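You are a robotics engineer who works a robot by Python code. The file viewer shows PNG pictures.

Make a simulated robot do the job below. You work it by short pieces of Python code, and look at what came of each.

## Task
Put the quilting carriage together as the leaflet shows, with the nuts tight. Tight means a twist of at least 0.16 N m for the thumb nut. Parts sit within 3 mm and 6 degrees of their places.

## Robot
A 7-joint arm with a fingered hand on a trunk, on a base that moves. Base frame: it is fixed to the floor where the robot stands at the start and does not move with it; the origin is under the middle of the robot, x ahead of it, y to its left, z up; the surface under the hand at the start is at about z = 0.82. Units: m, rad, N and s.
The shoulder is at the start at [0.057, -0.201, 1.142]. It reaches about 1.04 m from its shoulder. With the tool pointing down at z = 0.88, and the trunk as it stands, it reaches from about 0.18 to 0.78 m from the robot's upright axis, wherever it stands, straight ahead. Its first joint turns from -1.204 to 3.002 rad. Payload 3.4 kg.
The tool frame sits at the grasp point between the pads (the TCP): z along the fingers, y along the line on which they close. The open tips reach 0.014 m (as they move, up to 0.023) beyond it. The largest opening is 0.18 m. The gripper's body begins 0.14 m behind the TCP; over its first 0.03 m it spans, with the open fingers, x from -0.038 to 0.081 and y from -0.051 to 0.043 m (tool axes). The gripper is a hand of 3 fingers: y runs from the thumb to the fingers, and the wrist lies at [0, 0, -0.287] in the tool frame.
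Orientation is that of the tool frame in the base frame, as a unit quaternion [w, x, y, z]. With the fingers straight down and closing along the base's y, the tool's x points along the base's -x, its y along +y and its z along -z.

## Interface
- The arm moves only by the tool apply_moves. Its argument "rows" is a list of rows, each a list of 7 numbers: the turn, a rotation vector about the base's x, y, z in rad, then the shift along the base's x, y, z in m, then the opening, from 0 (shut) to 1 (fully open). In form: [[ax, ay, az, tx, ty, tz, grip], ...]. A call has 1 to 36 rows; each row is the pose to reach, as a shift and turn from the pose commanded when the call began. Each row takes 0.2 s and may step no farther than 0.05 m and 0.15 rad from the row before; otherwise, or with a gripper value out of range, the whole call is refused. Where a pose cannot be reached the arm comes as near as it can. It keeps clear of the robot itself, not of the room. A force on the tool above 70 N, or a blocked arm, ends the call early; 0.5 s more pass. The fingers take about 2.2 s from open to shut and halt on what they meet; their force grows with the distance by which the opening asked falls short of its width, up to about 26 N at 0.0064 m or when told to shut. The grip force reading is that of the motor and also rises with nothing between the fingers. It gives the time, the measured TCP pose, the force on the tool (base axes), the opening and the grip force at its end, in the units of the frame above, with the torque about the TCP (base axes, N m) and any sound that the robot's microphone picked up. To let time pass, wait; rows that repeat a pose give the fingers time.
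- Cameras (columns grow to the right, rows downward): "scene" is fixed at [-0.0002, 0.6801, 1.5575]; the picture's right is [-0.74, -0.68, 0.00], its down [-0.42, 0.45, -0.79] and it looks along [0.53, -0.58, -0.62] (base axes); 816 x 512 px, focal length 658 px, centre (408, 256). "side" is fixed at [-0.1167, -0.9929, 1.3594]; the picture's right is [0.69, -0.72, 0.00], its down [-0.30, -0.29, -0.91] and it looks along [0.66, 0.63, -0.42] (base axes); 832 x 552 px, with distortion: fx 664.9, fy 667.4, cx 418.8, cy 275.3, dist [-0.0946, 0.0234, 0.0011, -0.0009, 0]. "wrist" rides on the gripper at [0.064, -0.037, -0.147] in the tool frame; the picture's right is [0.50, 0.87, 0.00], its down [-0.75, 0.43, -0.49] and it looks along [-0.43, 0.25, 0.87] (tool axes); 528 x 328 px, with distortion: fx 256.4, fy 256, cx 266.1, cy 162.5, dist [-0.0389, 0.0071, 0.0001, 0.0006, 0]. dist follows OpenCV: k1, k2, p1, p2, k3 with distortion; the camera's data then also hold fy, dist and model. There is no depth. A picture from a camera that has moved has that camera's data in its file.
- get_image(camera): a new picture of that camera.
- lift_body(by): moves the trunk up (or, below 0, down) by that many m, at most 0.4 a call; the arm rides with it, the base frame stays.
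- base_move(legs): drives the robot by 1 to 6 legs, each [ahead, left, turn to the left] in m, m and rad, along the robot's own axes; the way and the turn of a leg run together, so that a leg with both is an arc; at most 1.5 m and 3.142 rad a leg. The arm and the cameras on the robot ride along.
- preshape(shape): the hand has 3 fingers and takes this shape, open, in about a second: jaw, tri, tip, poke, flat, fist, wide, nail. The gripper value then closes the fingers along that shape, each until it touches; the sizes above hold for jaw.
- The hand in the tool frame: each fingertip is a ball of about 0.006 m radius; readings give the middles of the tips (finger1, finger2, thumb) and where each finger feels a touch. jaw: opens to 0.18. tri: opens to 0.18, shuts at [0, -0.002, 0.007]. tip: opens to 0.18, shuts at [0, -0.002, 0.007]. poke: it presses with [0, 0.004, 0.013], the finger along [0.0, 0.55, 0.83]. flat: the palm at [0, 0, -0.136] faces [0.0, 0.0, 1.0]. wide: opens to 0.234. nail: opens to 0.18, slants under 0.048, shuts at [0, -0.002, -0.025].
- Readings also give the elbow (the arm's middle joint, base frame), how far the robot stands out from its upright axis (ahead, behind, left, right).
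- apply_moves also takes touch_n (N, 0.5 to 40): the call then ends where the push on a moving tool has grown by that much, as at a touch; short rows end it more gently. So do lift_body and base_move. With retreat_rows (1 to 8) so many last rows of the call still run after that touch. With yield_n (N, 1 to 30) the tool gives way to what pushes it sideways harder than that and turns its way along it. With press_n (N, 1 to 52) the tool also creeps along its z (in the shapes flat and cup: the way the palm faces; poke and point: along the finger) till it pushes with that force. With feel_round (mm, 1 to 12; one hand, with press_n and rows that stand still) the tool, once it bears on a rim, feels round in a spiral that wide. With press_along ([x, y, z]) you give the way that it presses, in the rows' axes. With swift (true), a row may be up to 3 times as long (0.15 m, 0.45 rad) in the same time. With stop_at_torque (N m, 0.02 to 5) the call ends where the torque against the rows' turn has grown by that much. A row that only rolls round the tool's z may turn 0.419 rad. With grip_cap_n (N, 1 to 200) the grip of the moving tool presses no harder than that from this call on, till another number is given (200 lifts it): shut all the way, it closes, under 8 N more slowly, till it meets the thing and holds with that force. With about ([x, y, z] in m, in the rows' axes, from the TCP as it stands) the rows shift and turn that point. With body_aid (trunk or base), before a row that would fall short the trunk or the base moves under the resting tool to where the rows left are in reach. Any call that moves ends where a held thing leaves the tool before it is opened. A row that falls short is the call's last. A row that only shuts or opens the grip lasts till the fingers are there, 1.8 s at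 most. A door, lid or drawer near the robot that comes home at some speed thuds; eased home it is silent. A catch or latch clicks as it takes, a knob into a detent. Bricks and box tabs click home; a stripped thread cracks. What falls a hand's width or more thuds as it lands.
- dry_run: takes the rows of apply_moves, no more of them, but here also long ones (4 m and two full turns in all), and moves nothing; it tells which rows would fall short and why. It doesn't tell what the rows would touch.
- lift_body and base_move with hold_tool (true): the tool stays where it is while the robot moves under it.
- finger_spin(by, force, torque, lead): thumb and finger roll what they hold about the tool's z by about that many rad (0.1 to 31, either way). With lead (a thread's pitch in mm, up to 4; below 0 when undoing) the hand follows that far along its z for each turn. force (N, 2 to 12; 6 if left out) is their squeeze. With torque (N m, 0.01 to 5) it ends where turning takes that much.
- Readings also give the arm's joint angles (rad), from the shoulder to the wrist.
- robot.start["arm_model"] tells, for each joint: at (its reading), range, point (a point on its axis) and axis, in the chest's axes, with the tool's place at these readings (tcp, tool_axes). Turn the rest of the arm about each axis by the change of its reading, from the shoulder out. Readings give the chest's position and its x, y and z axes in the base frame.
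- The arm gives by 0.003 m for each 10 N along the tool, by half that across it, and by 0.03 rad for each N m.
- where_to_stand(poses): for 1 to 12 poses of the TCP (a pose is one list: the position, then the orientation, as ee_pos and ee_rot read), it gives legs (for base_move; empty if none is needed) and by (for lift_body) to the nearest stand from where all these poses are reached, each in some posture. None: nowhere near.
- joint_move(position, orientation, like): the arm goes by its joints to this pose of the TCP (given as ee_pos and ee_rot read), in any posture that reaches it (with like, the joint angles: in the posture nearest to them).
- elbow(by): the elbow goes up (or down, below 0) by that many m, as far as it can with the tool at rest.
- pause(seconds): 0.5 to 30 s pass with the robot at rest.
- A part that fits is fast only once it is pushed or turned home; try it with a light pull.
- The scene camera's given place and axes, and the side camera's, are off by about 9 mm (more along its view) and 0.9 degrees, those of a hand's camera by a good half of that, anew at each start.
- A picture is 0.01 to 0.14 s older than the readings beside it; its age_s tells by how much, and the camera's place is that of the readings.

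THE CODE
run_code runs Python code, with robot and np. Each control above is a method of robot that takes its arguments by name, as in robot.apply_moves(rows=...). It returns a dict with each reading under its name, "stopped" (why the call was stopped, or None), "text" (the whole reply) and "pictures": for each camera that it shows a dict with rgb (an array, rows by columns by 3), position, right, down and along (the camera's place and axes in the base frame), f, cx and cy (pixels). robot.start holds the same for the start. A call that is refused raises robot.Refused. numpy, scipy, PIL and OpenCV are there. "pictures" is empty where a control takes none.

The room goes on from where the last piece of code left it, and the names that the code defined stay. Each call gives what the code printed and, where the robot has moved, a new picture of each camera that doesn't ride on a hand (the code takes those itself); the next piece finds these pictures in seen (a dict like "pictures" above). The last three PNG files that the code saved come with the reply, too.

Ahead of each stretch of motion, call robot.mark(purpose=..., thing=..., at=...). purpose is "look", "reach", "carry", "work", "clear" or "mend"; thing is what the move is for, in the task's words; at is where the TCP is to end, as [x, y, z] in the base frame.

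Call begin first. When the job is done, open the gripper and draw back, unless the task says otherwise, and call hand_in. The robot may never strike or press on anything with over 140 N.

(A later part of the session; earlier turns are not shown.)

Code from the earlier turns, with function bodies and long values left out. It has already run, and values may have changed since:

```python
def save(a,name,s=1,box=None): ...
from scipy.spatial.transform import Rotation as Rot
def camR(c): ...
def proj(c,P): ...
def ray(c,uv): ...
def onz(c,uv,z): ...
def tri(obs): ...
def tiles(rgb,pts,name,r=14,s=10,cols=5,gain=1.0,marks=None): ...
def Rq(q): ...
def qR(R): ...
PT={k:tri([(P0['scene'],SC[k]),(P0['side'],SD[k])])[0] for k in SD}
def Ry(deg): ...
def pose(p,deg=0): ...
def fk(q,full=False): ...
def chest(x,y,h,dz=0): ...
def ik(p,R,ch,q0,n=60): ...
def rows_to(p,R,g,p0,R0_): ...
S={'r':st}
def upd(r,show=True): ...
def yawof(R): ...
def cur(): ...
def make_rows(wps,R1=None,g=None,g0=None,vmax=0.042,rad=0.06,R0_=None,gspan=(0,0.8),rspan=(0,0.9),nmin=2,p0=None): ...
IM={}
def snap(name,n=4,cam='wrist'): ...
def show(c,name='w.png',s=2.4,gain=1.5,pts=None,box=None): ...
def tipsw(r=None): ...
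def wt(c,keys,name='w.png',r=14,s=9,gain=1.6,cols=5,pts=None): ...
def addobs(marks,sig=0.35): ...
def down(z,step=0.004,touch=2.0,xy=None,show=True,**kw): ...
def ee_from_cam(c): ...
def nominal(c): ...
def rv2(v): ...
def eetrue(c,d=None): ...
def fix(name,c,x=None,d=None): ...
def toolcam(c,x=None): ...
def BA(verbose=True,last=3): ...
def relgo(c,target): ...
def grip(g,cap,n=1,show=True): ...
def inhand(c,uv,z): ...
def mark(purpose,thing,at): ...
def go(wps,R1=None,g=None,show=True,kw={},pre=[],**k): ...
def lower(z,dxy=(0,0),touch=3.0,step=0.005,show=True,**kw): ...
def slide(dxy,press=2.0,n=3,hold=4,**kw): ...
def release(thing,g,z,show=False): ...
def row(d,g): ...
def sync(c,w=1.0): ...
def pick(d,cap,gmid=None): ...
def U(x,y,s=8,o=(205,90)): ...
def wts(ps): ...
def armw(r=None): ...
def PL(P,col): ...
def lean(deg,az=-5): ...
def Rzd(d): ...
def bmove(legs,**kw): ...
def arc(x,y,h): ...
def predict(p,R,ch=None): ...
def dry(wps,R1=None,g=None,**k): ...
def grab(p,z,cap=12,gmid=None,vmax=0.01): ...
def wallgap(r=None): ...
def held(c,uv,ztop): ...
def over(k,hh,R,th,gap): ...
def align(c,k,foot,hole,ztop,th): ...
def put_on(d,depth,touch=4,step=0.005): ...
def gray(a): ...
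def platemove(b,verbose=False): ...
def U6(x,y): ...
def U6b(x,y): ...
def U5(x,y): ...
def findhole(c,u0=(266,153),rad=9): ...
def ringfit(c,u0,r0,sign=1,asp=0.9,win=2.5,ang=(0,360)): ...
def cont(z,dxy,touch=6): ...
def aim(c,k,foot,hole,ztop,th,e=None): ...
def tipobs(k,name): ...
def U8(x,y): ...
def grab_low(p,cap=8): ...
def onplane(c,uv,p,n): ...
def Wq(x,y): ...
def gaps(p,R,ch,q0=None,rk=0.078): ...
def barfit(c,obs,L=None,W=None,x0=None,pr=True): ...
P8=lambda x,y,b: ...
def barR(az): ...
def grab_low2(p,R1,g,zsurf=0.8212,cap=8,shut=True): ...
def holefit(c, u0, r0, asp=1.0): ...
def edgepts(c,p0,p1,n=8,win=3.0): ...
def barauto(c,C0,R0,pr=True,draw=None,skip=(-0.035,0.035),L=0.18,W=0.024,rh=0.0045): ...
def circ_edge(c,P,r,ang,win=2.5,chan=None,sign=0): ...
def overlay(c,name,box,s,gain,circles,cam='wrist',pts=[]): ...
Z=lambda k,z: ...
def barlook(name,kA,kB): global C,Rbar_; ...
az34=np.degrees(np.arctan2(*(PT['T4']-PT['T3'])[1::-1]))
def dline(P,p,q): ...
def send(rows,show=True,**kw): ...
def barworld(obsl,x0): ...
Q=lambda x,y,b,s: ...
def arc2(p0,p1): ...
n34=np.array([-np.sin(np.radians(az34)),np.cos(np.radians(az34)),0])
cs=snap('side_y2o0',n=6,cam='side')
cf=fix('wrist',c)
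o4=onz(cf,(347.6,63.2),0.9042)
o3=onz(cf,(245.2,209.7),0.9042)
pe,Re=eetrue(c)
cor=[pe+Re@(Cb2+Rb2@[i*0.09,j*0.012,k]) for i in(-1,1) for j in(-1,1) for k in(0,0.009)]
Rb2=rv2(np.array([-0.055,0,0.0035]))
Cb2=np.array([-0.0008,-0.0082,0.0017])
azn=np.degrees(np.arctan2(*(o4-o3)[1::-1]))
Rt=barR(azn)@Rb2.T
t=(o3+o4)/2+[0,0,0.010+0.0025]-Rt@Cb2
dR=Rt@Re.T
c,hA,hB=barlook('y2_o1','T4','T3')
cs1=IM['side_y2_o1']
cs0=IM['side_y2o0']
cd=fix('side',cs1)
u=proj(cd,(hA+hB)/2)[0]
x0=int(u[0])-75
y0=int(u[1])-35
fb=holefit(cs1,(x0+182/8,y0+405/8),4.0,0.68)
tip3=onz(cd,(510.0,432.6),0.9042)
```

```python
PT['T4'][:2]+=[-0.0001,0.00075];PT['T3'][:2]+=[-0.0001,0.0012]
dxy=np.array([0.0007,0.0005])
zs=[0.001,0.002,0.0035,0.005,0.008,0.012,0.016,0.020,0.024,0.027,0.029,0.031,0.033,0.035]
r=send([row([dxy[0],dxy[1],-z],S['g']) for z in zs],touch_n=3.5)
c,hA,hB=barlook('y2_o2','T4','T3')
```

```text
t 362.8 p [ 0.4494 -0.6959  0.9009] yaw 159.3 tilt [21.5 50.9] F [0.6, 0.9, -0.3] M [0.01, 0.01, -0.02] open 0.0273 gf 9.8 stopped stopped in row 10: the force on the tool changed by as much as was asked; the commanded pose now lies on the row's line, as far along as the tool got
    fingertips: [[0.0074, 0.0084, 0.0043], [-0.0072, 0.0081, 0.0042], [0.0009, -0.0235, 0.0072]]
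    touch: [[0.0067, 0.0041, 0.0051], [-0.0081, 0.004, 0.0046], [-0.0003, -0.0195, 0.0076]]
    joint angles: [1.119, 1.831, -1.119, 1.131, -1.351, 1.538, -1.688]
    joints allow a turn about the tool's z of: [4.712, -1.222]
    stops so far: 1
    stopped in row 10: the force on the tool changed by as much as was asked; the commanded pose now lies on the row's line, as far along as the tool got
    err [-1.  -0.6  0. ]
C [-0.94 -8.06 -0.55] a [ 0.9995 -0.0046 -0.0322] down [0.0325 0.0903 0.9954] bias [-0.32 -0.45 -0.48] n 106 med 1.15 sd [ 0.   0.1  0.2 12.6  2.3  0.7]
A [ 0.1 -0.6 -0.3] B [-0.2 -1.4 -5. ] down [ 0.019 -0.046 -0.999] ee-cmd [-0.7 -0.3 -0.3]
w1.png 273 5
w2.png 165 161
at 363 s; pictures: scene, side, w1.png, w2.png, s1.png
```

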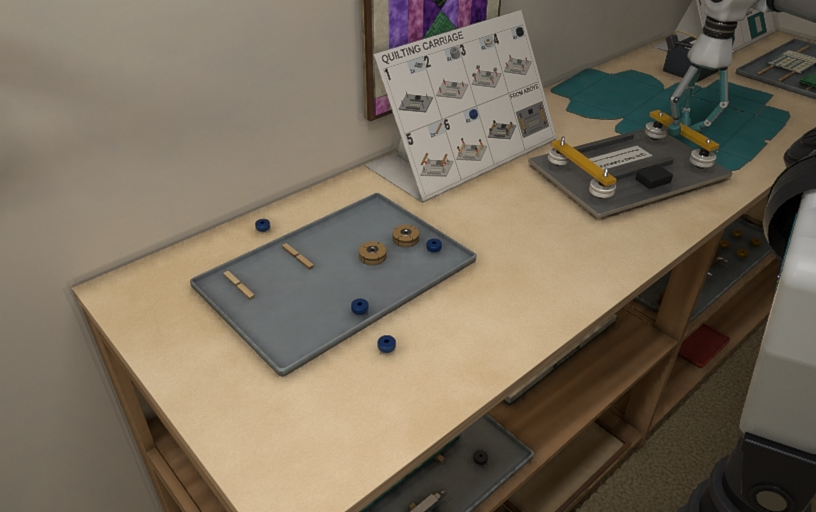

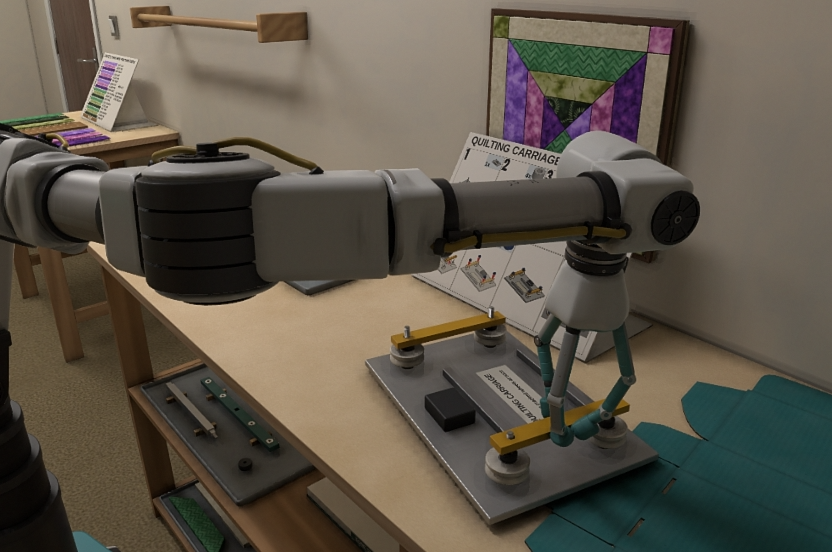

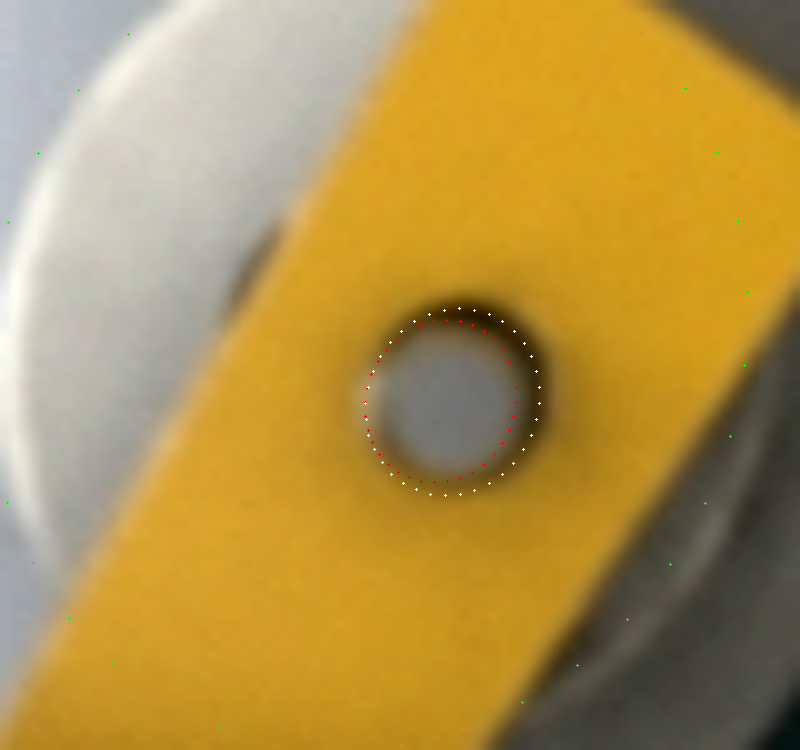

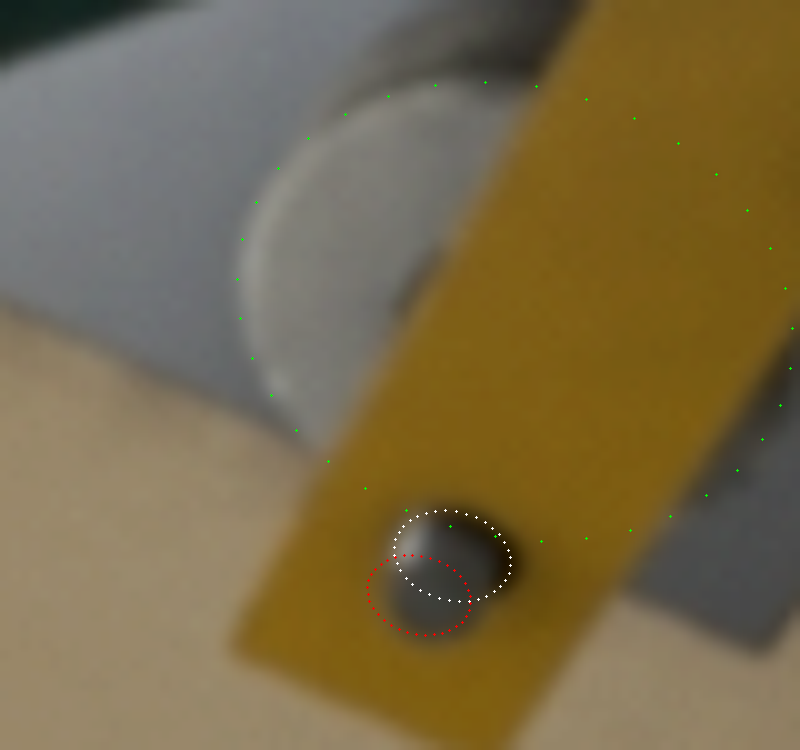

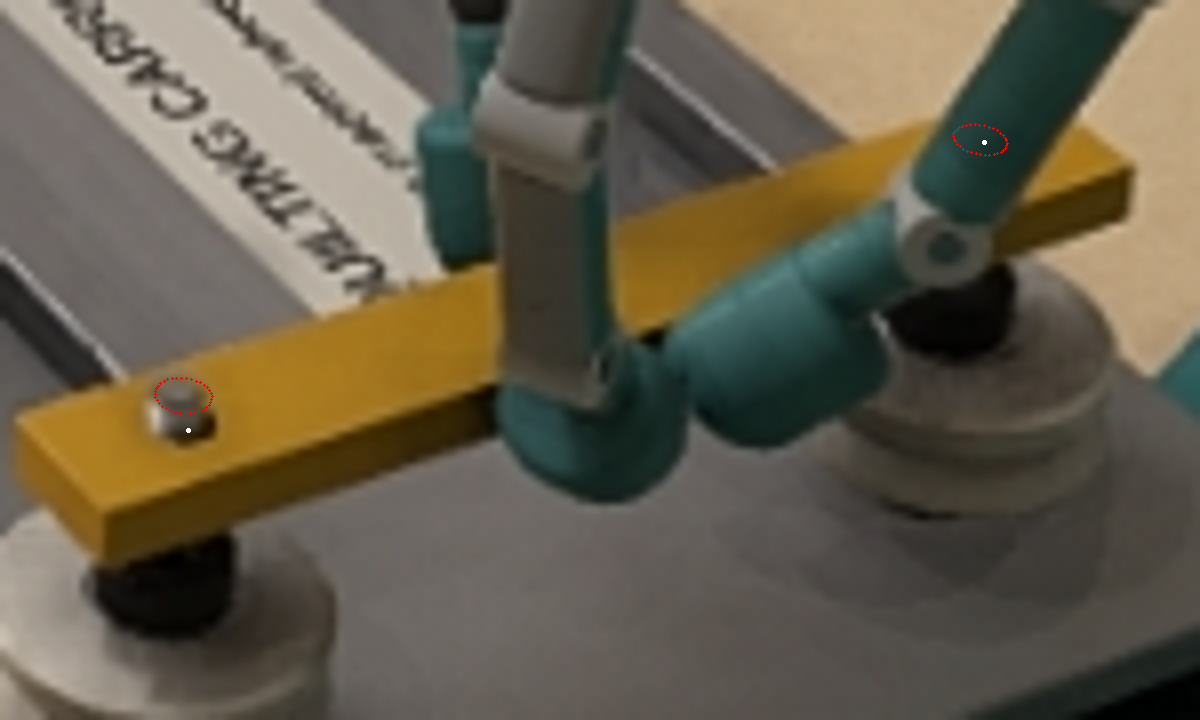

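```python
rv=0.022*np.array([0.935,-0.354,0]);dxy=(-0.0004,0.0009)
zs=[0,0.001,0.003,0.006,0.009,0.012,0.014,0.016,0.018,0.020]
r=send([[float(rv[0]),float(rv[1]),0,dxy[0],dxy[1],-z,S['g']] for z in zs],touch_n=4.5);S['Rc']=rv2(rv)@S['Rc']
c,hA,hB=barlook('y2_o3','T4','T3')
```

```text
t 365.1 p [ 0.448  -0.6936  0.8899] yaw 159.2 tilt [27.1 70.2] F [0.5, -1.0, 2.1] M [0.03, -0.02, -0.02] open 0.027 gf 9.9 stopped stopped in row 9: the force on the tool changed by as much as was asked; the commanded pose now lies on the row's line, as far along as the tool got
    fingertips: [[0.0064, 0.0092, 0.0043], [-0.0073, 0.0099, 0.0041], [-0.0005, -0.0224, 0.0073]]
    touch: [[0.0054, 0.0046, 0.0038], [-0.006, 0.0044, 0.0039], [-0.0001, -0.0186, 0.0076]]
    joint angles: [1.117, 1.831, -1.159, 1.124, -1.311, 1.506, -1.705]
    joints allow a turn about the tool's z of: [4.712, -1.222]
    stops so far: 1
    stopped in row 9: the force on the tool changed by as much as was asked; the commanded pose now lies on the row's line, as far along as the tool got
    err [-2.   0.8  0. ]
C [-0.69 -7.01  0.36] a [ 0.9999 -0.0015 -0.0154] down [0.0155 0.1643 0.9863] bias [-0.1  -0.2  -0.05] n 98 med 1.01 sd [ 0.   0.   0.2 19.4  2.6  0.8]
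A [ -1.   -0.4 -13.2] B [ -1.2  -0.7 -15.5] down [-0.016 -0.089 -0.996] ee-cmd [-1.2  0.3 -0.2]
w1.png 274 5
w2.png 166 162
at 365 s; pictures: scene, side, w1.png, w2.png, s1.png
```

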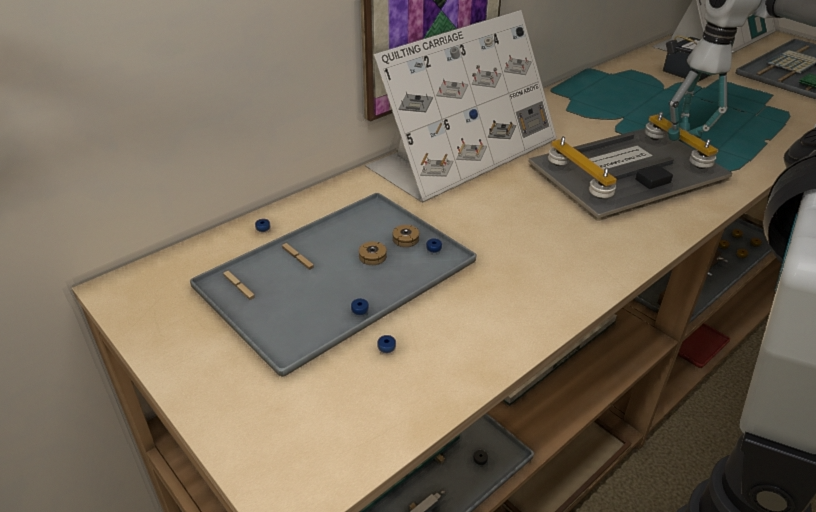

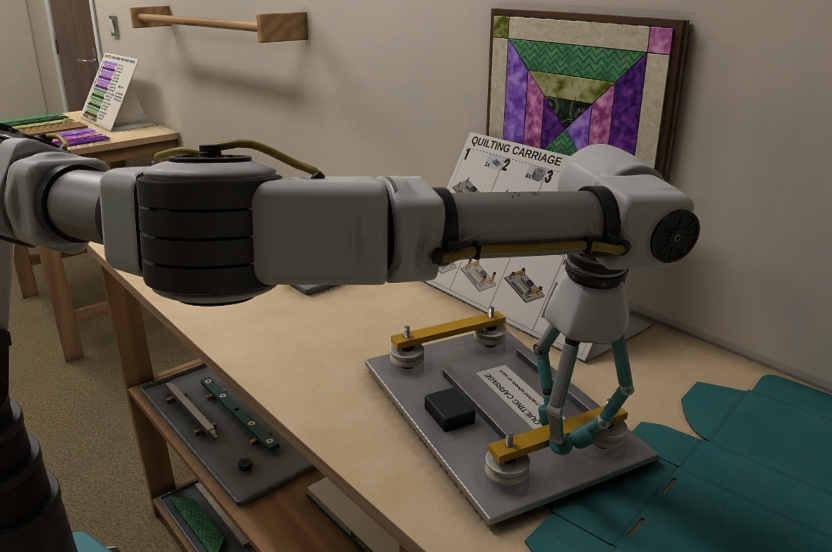

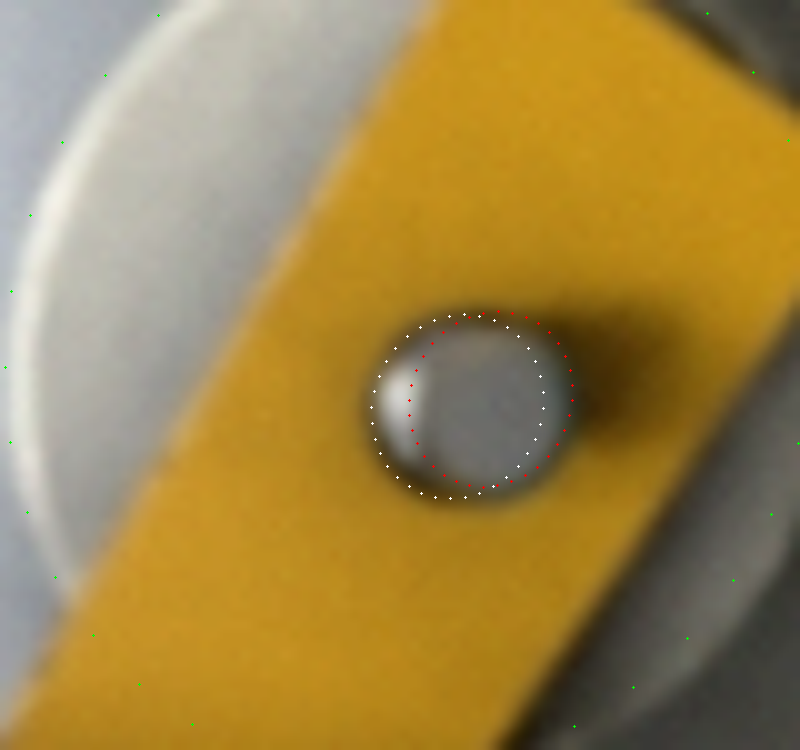

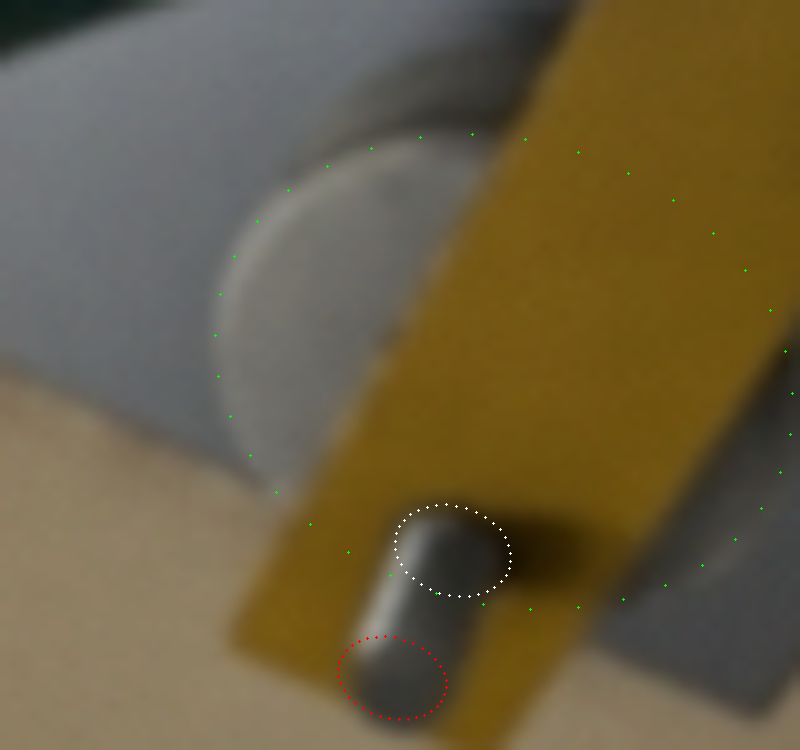

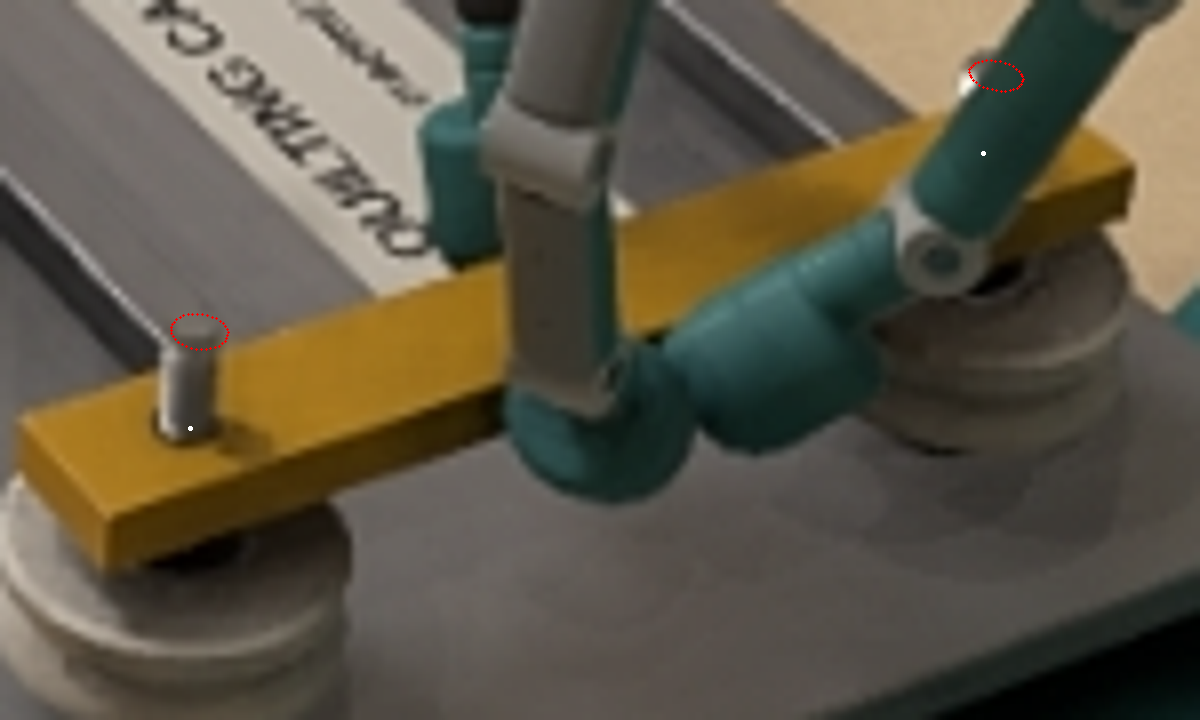

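```python
sync(c,0.5)
release('yellow bar',0.27,0.94,show=True)
c=snap('y2_done');show(c,'w.png',s=2.4,pts={k:PT[k] for k in('T3','T4')})
cs=snap('side_y2done',n=6,cam='side');platemove(cs)
show(cs,'s1.png',s=7,gain=1.4,pts={},box=(475,385,645,500))
show(cs,'s2.png',s=8,gain=1.4,pts={},box=(380,295,530,385))
pe,Re=eetrue(c);Cw=(PT['T3']+PT['T4'])/2-[0,0,0.0167];C_,R_=barauto(c,Re.T@(Cw-pe),Re.T@barR(az34),skip=(-0.045,0.0));print(pe+Re@C_,Re@R_[:,0],Re@R_[:,2])
c1=IM['y1_done'];pe,Re=eetrue(c1);Cw=(PT['T1']+PT['T2'])/2-[0,0,0.0167];C_,R_=barauto(c1,Re.T@(Cw-pe),Re.T@barR(az34),skip=(-0.045,0.0));print(pe+Re@C_,Re@R_[:,0],Re@R_[:,2])
```

```text
t 367.5 p [ 0.449  -0.6937  0.9391] yaw 159.2 tilt [27.1 70.2] F [-0.5, -0.2, -0.3] M [-0.02, 0.0, 0.01] open 0.0487 gf 0.0 stopped None
    fingertips: [[0.026, 0.0148, 0.0067], [-0.0256, 0.0155, 0.0076], [0.001, -0.0311, 0.0073]]
    joint angles: [1.1, 1.834, -1.007, 1.105, -1.367, 1.63, -1.695]
    joints allow a turn about the tool's z of: [4.712, -1.222]
    stops so far: 1
    err [-0.4  0.5 -0.9]
plate moved mm,mm,mrad [1.37 0.27 4.54] patches 6
C [-0.07 -2.62 49.64] a [ 0.9999  0.0011 -0.01  ] down [0.0098 0.1081 0.9941] bias [-0.05 -0.57  0.  ] n 123 med 0.98 sd [ 0.1  0.1  0.3 20.5  3.9  0.8]
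[ 0.45143414 -0.68758688  0.88898223] [ 0.93431651 -0.35629399  0.0103562 ] [-0.00187664 -0.03397078 -0.99942106]
C [ 0.42 -2.68 45.63] a [ 0.9997 -0.0064 -0.0218] down [0.0222 0.0736 0.997 ] bias [-0.05 -0.42 -0.12] n 122 med 1.07 sd [ 0.   0.1  0.3 26.7  3.5  1.1]
[ 0.54665969 -0.43407728  0.88755136] [ 0.93479972 -0.35496817  0.01212802] [ 0.0132765   0.00079983 -0.99991154]
at 367 s; pictures: scene, side, w.png, s1.png, s2.png
```

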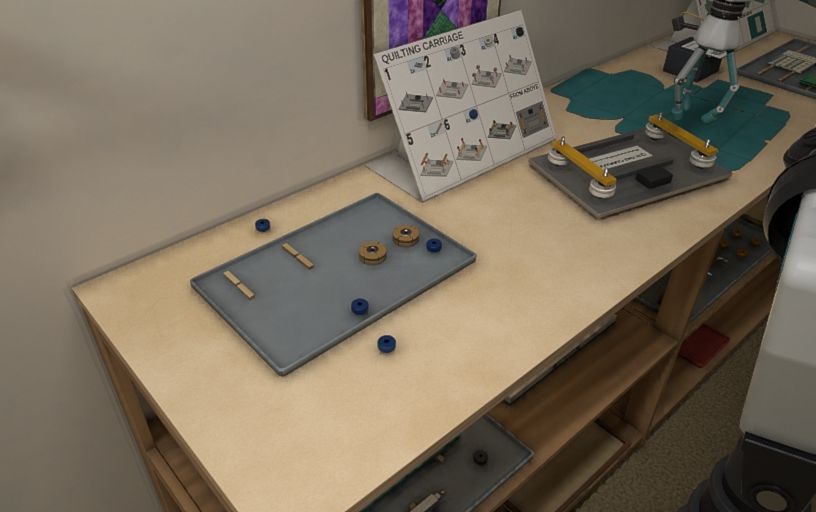

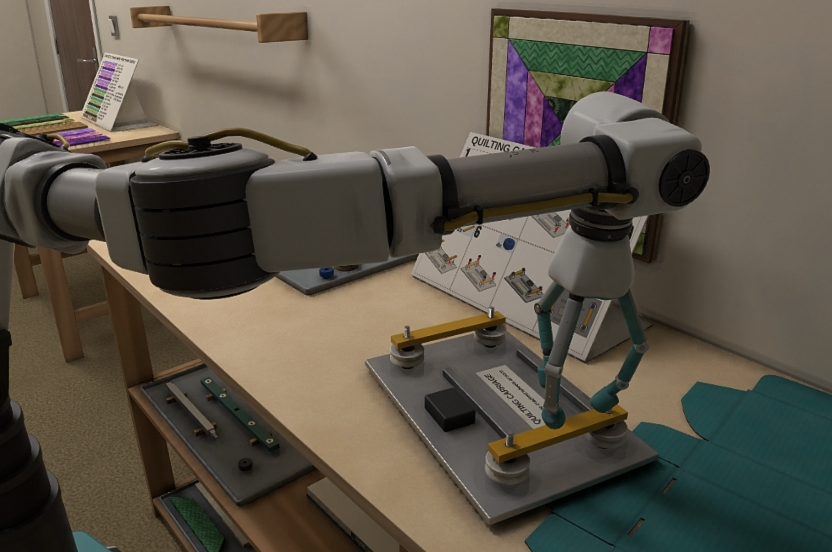

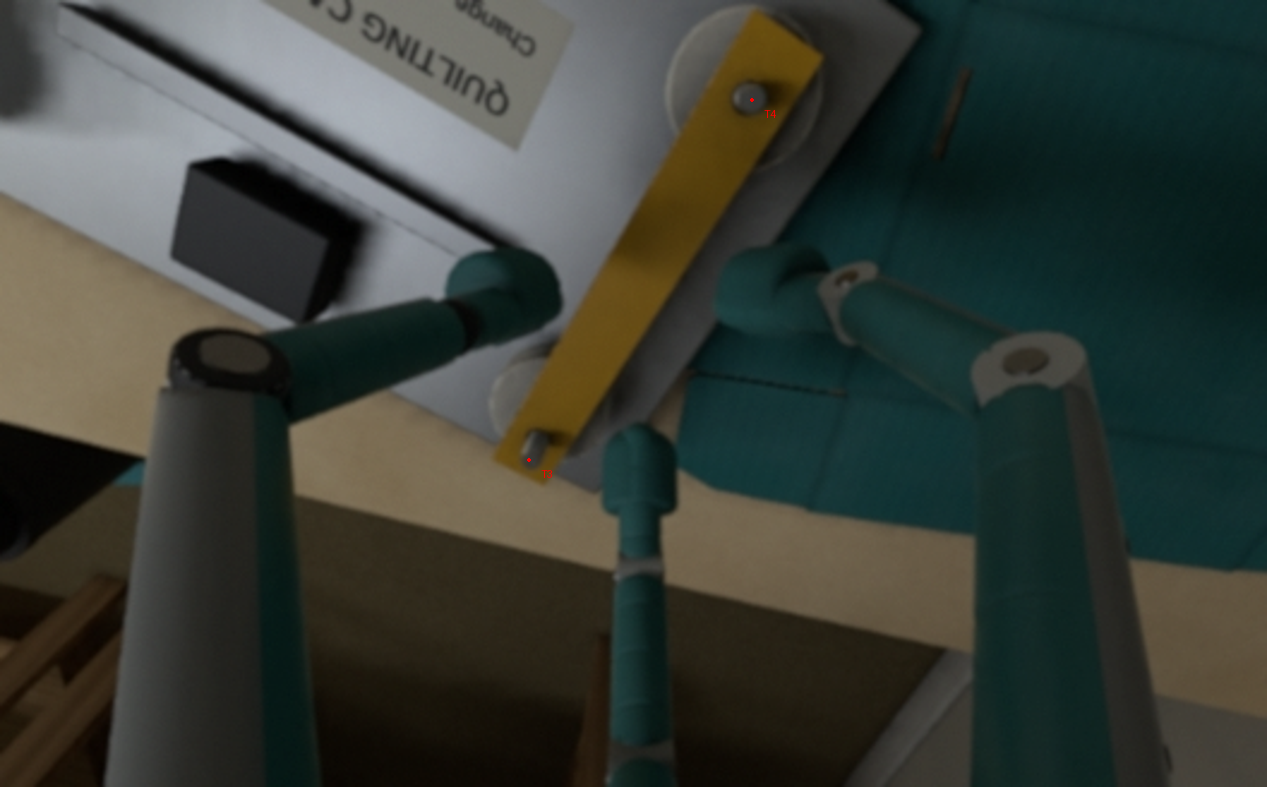

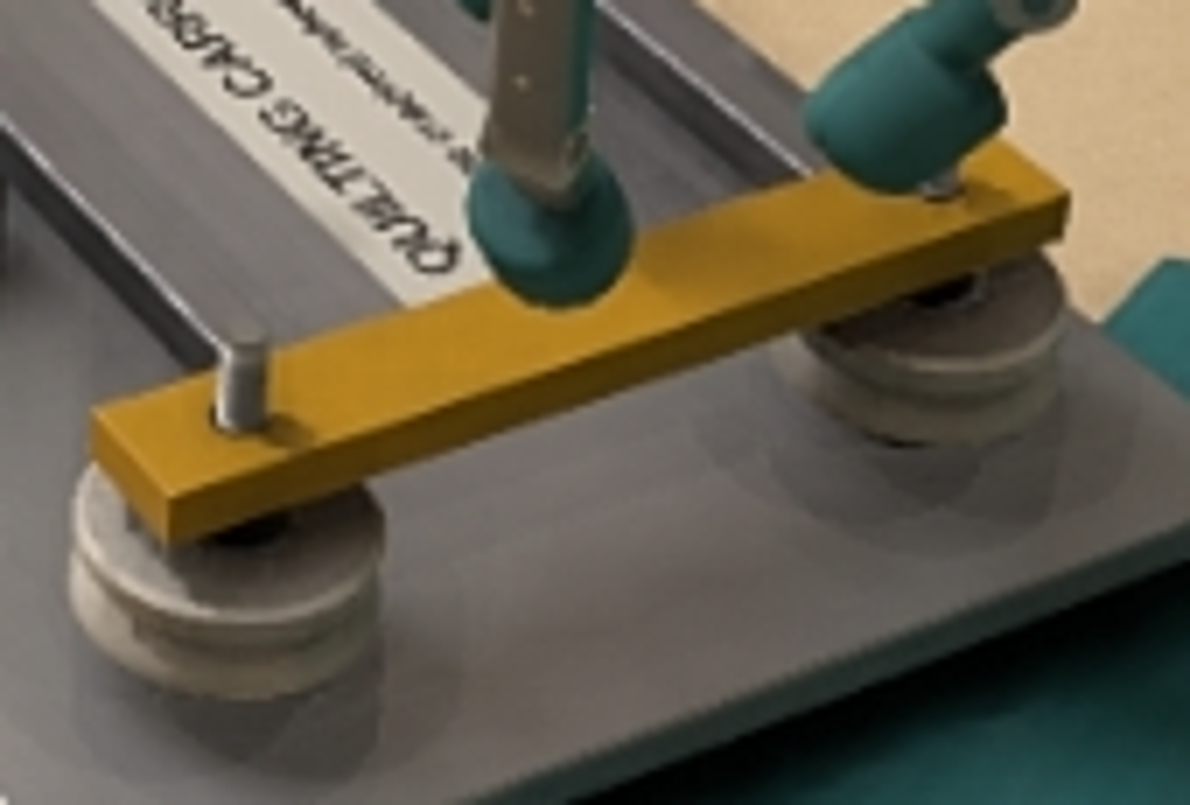

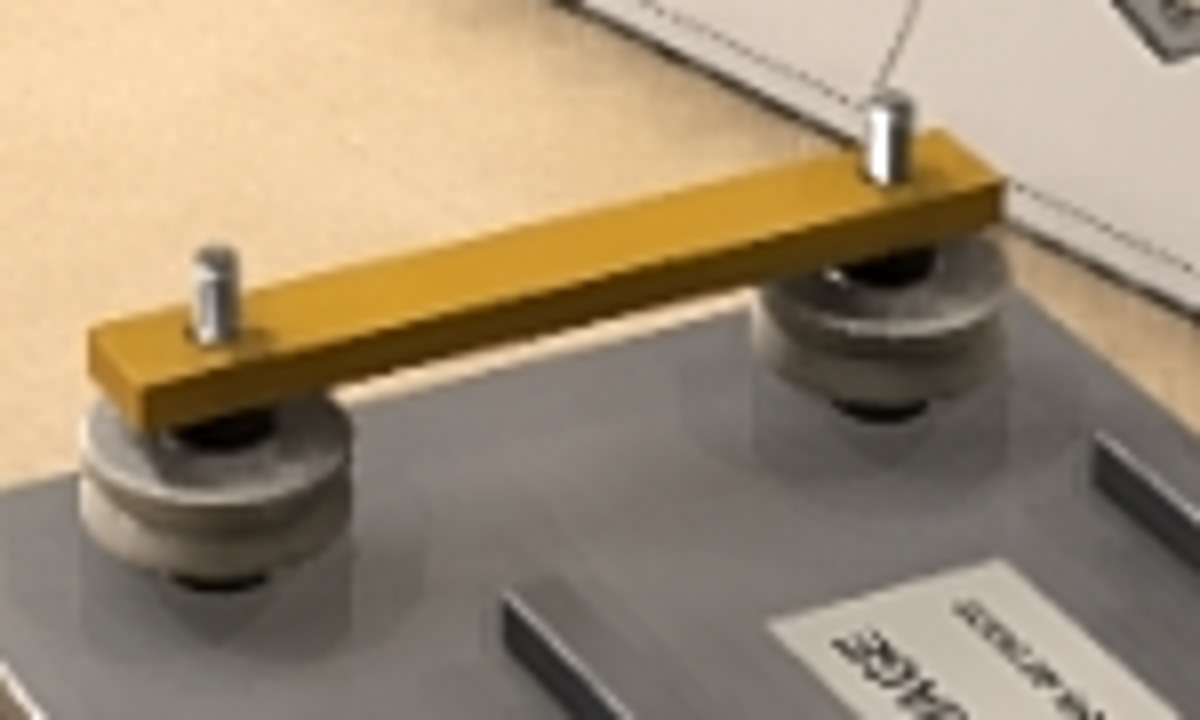

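```python
def P24(nm,uv,z): return onz(fix('wrist',IM[nm]),np.array(uv,float)/2.4,z)
print('N2',P24('y2_h2',(1124,244),0.8428),P24('y2_g2',(1180,268),0.8428),P24('y2_l2',(1123,247),0.8428),P24('to_y2',(1074,244),0.8428))
print('N3',P24('y2_h2',(889,431),0.8378),P24('y2_dn',(770,545),0.8378))
print('N1',P24('y2_up',(829,634),0.8428))
print('rim front',P24('y2_l2',[(830,160),(1150,410)],0.8365))
csc=snap('sc_nuts',n=6,cam='scene');csd=snap('sd_nuts',n=6,cam='side')
show(csc,'s1.png',s=7,gain=1.1,pts={k:PT[k] for k in('N1','N2','N3','B1','B2')},box=(335,205,490,365))
show(IM['y2_h2'],'w1.png',s=7,gain=2.5,pts={},box=(335,60,505,205))
```

```text
N2 [0.59523217 0.15206668 0.8428    ] [0.59664466 0.15056147 0.8428    ] [0.59576587 0.1508559  0.8428    ] [0.59496426 0.14978195 0.8428    ]
N3 [0.50910539 0.17795629 0.8378    ] [0.50947918 0.17524408 0.8378    ]
N1 [ 0.61781539 -0.05336002  0.8428    ]
rim front [[0.57186018 0.24433715 0.8365    ]
 [0.55923092 0.08487331 0.8365    ]]
at 367 s; pictures: s1.png, w1.png
```

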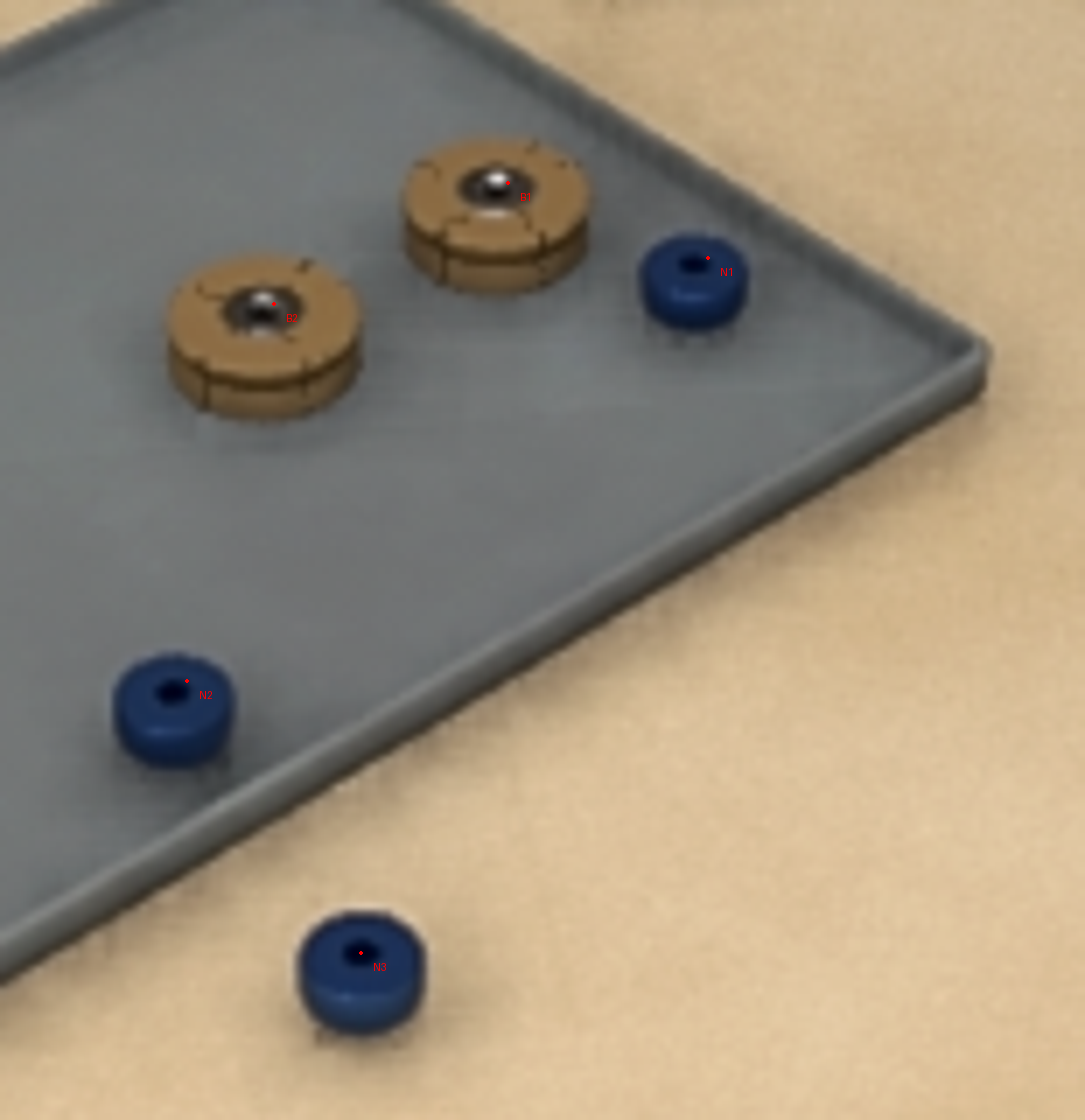

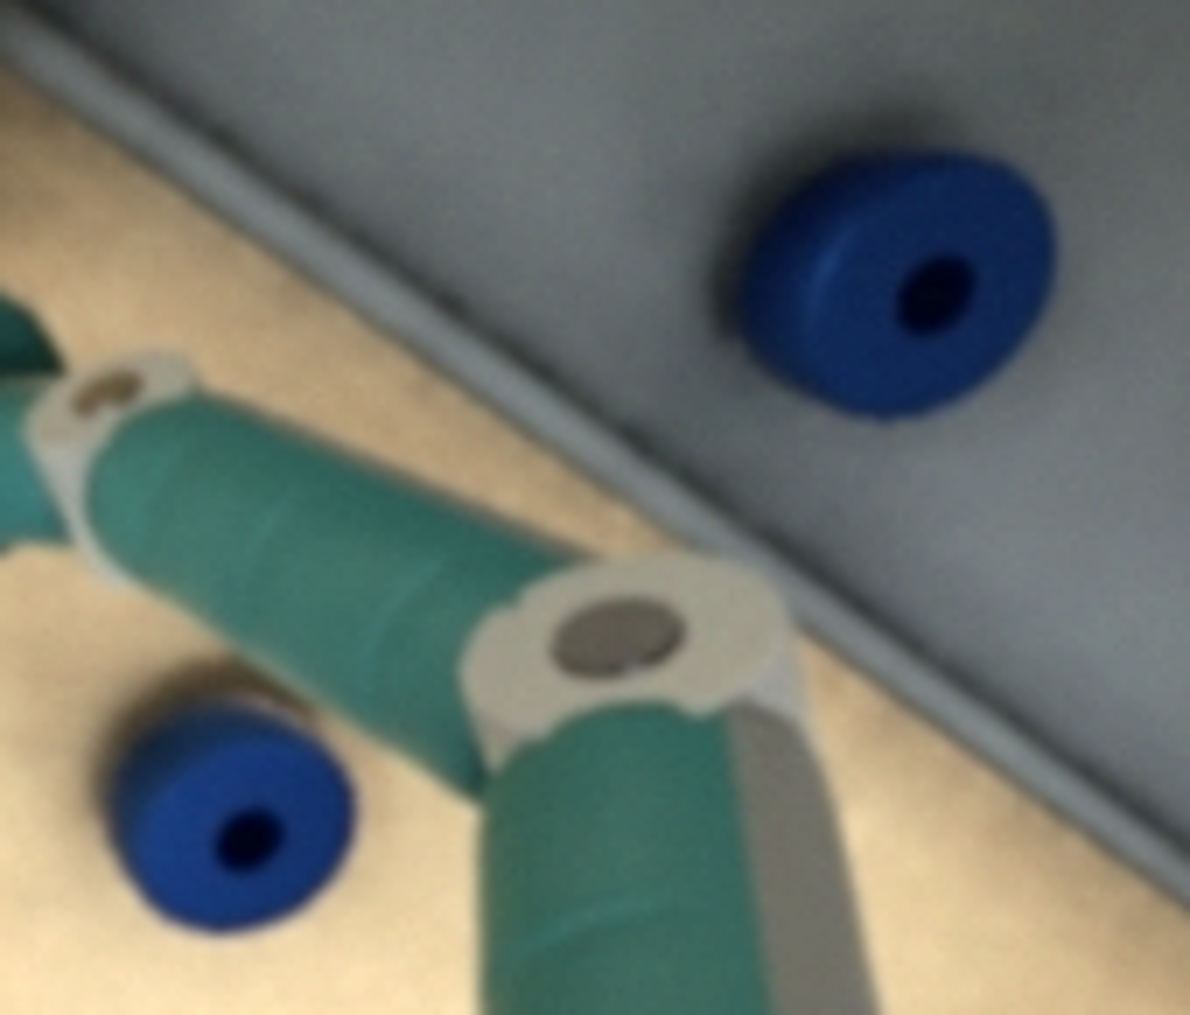

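```python
PT['N3']=np.array([0.5090,0.1768,0.8378]);PT['N2']=np.array([0.5957,0.1510,0.8428]);PT['N1']=np.array([0.6172,-0.0545,0.8428])
sync(c,0.5)
RN=Ry(165);th_=np.r_[PT['N3'][:2],0.868]
wps=[[0.46,-0.58,0.965],[0.52,-0.15,0.955],[0.509,0.15,0.915],th_]
print(predict(th_,RN));dry(wps,RN,0.22,rad=0.1,vmax=0.046)
mark('reach','thumb nut',[0.509,0.177,0.839])
r=go(wps,RN,0.22,rad=0.1,vmax=0.046)
c=snap('n3_h');sync(c,0.7);show(c,'w.png',s=8,gain=2.0,pts={'N3':PT['N3']},box=(205,85,325,190))
```

```text
(array([ 1.74,  0.24, -1.63,  1.41, -1.51,  1.54,  0.06]), np.float64(0.0), array([ 0.47, -0.18,  1.16]), (0.3484, array([0.617, 0.154, 1.155])))
23 every row is in reach
t 372.5 p [0.5096 0.1775 0.8676] yaw 164.5 tilt [-5.7  2.8] F [-0.1, -0.9, -0.6] M [-0.04, -0.02, 0.0] open 0.0404 gf 0.1 stopped None
    fingertips: [[0.0232, 0.0133, 0.0069], [-0.0223, 0.0132, 0.0077], [0.0005, -0.0272, 0.0069]]
    joint angles: [1.588, 0.243, -1.401, 1.443, -1.686, 1.7, 0.079]
    joints allow a turn about the tool's z of: [2.967, -2.967]
    stops so far: 1
    err [ 0.6  0.7 -0.4]
at 372 s; pictures: scene, side, w.png
```

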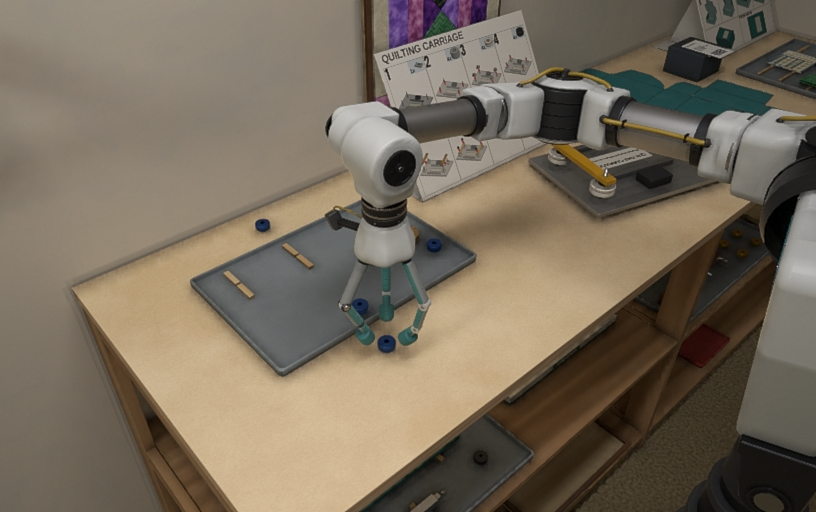

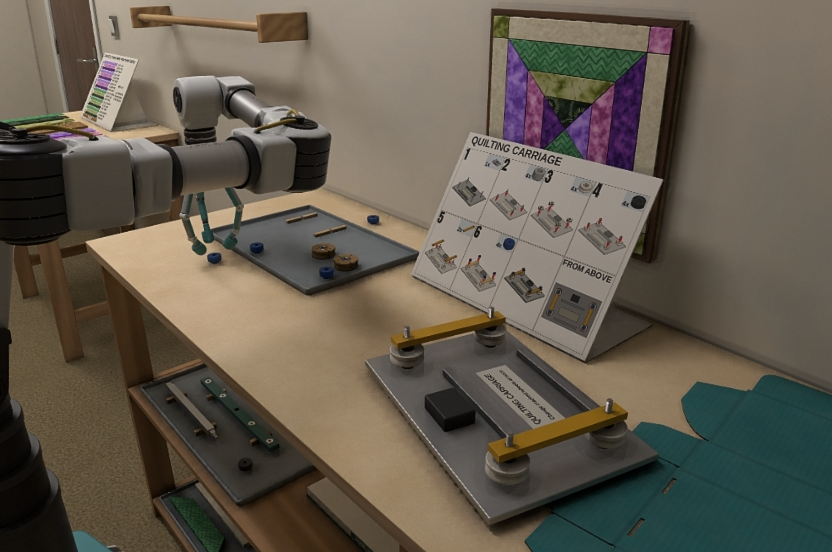

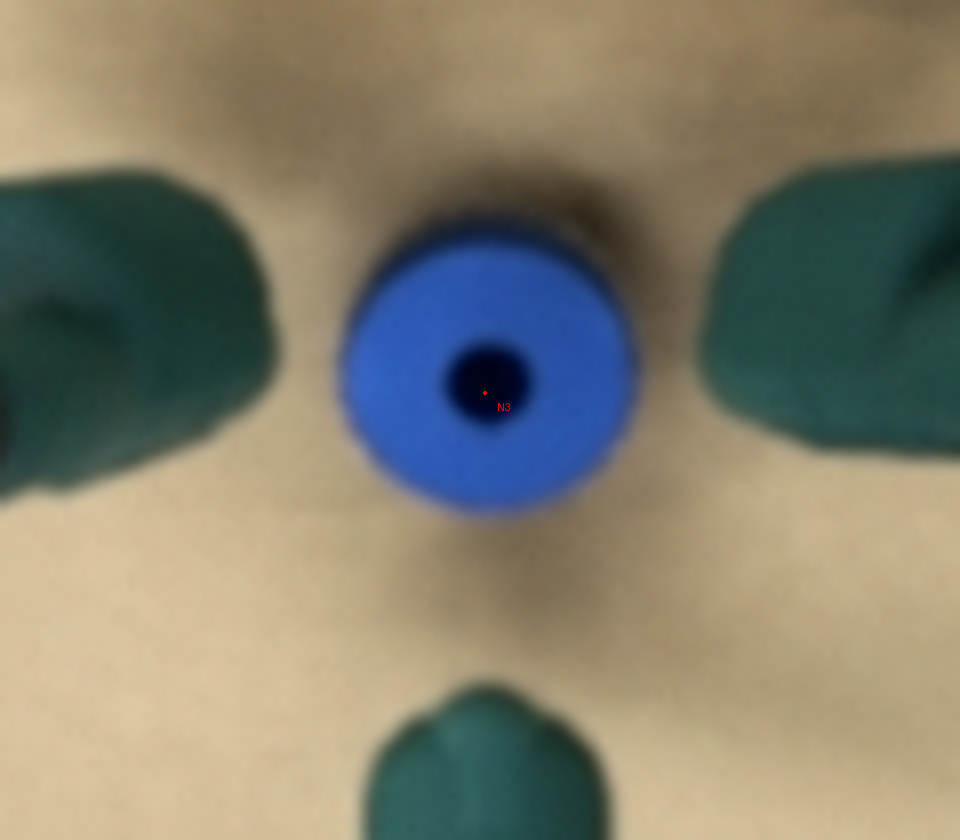

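```python
def grabnut(p,ztop,cap=8):
    t=np.array([p[0],p[1],ztop+0.0017]);t[:2]-=(S['Rc']@[0,0,0.007])[:2]
    r=go([t],vmax=0.01,nmin=4)
    c=snap('tmp');e=eetrue(c)[0]-t;print('off',(e*1000).round(1))
    dz=-0.7*e[2] if abs(e[2])>0.001 else 0
    d=np.array([-0.5*e[0],-0.5*e[1],dz]) if np.abs(e).max()>0.0012 else np.zeros(3)
    return send(([row(d,S['g'])] if d.any() else [])+[row(d,0)],grip_cap_n=cap)
n=onz(fix('wrist',c),U8(489,384),0.8378);print(n)
r=grabnut(0.75*n+0.25*PT['N3'],0.8378)
c=snap('n3_g');show(c,'w.png',s=8,gain=2.0,pts={'N3':n},box=(205,85,325,190))
```

```text
[0.50995017 0.17667833 0.8378    ]
t 374.0 p [0.5085 0.1761 0.84  ] yaw 164.5 tilt [-5.4  4.8] F [-0.3, 0.5, 0.5] M [0.01, 0.01, -0.01] open 0.0404 gf 0.0 stopped None
    fingertips: [[0.0232, 0.0133, 0.0069], [-0.0223, 0.0132, 0.0077], [0.0005, -0.0272, 0.0069]]
    joint angles: [1.553, 0.25, -1.422, 1.45, -1.716, 1.665, 0.077]
    joints allow a turn about the tool's z of: [2.967, -2.967]
    stops so far: 1
    err [-1.2 -0.6  0.5]
off [-1.1 -1.1  0.8]
t 375.3 p [0.508  0.1764 0.8399] yaw 164.5 tilt [-5.4  4.8] F [0.1, -0.3, -0.9] M [-0.01, -0.02, 0.0] open 0.0267 gf 8.1 stopped None
    mean force: [-0.05, 0.12, -0.13]
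    fingertips: [[0.0167, 0.0092, 0.0074], [-0.0148, 0.0094, 0.0066], [0.0, -0.0181, 0.0058]]
    touch: [[0.013, 0.0076, 0.0071], [-0.0107, 0.0092, 0.0071], [-0.0002, -0.0141, 0.0056]]
    joint angles: [1.553, 0.25, -1.422, 1.45, -1.716, 1.665, 0.077]
    joints allow a turn about the tool's z of: [2.967, -2.967]
    stops so far: 1
    err [-1.7 -0.3  0.4]
at 375 s; pictures: scene, side, w.png
```

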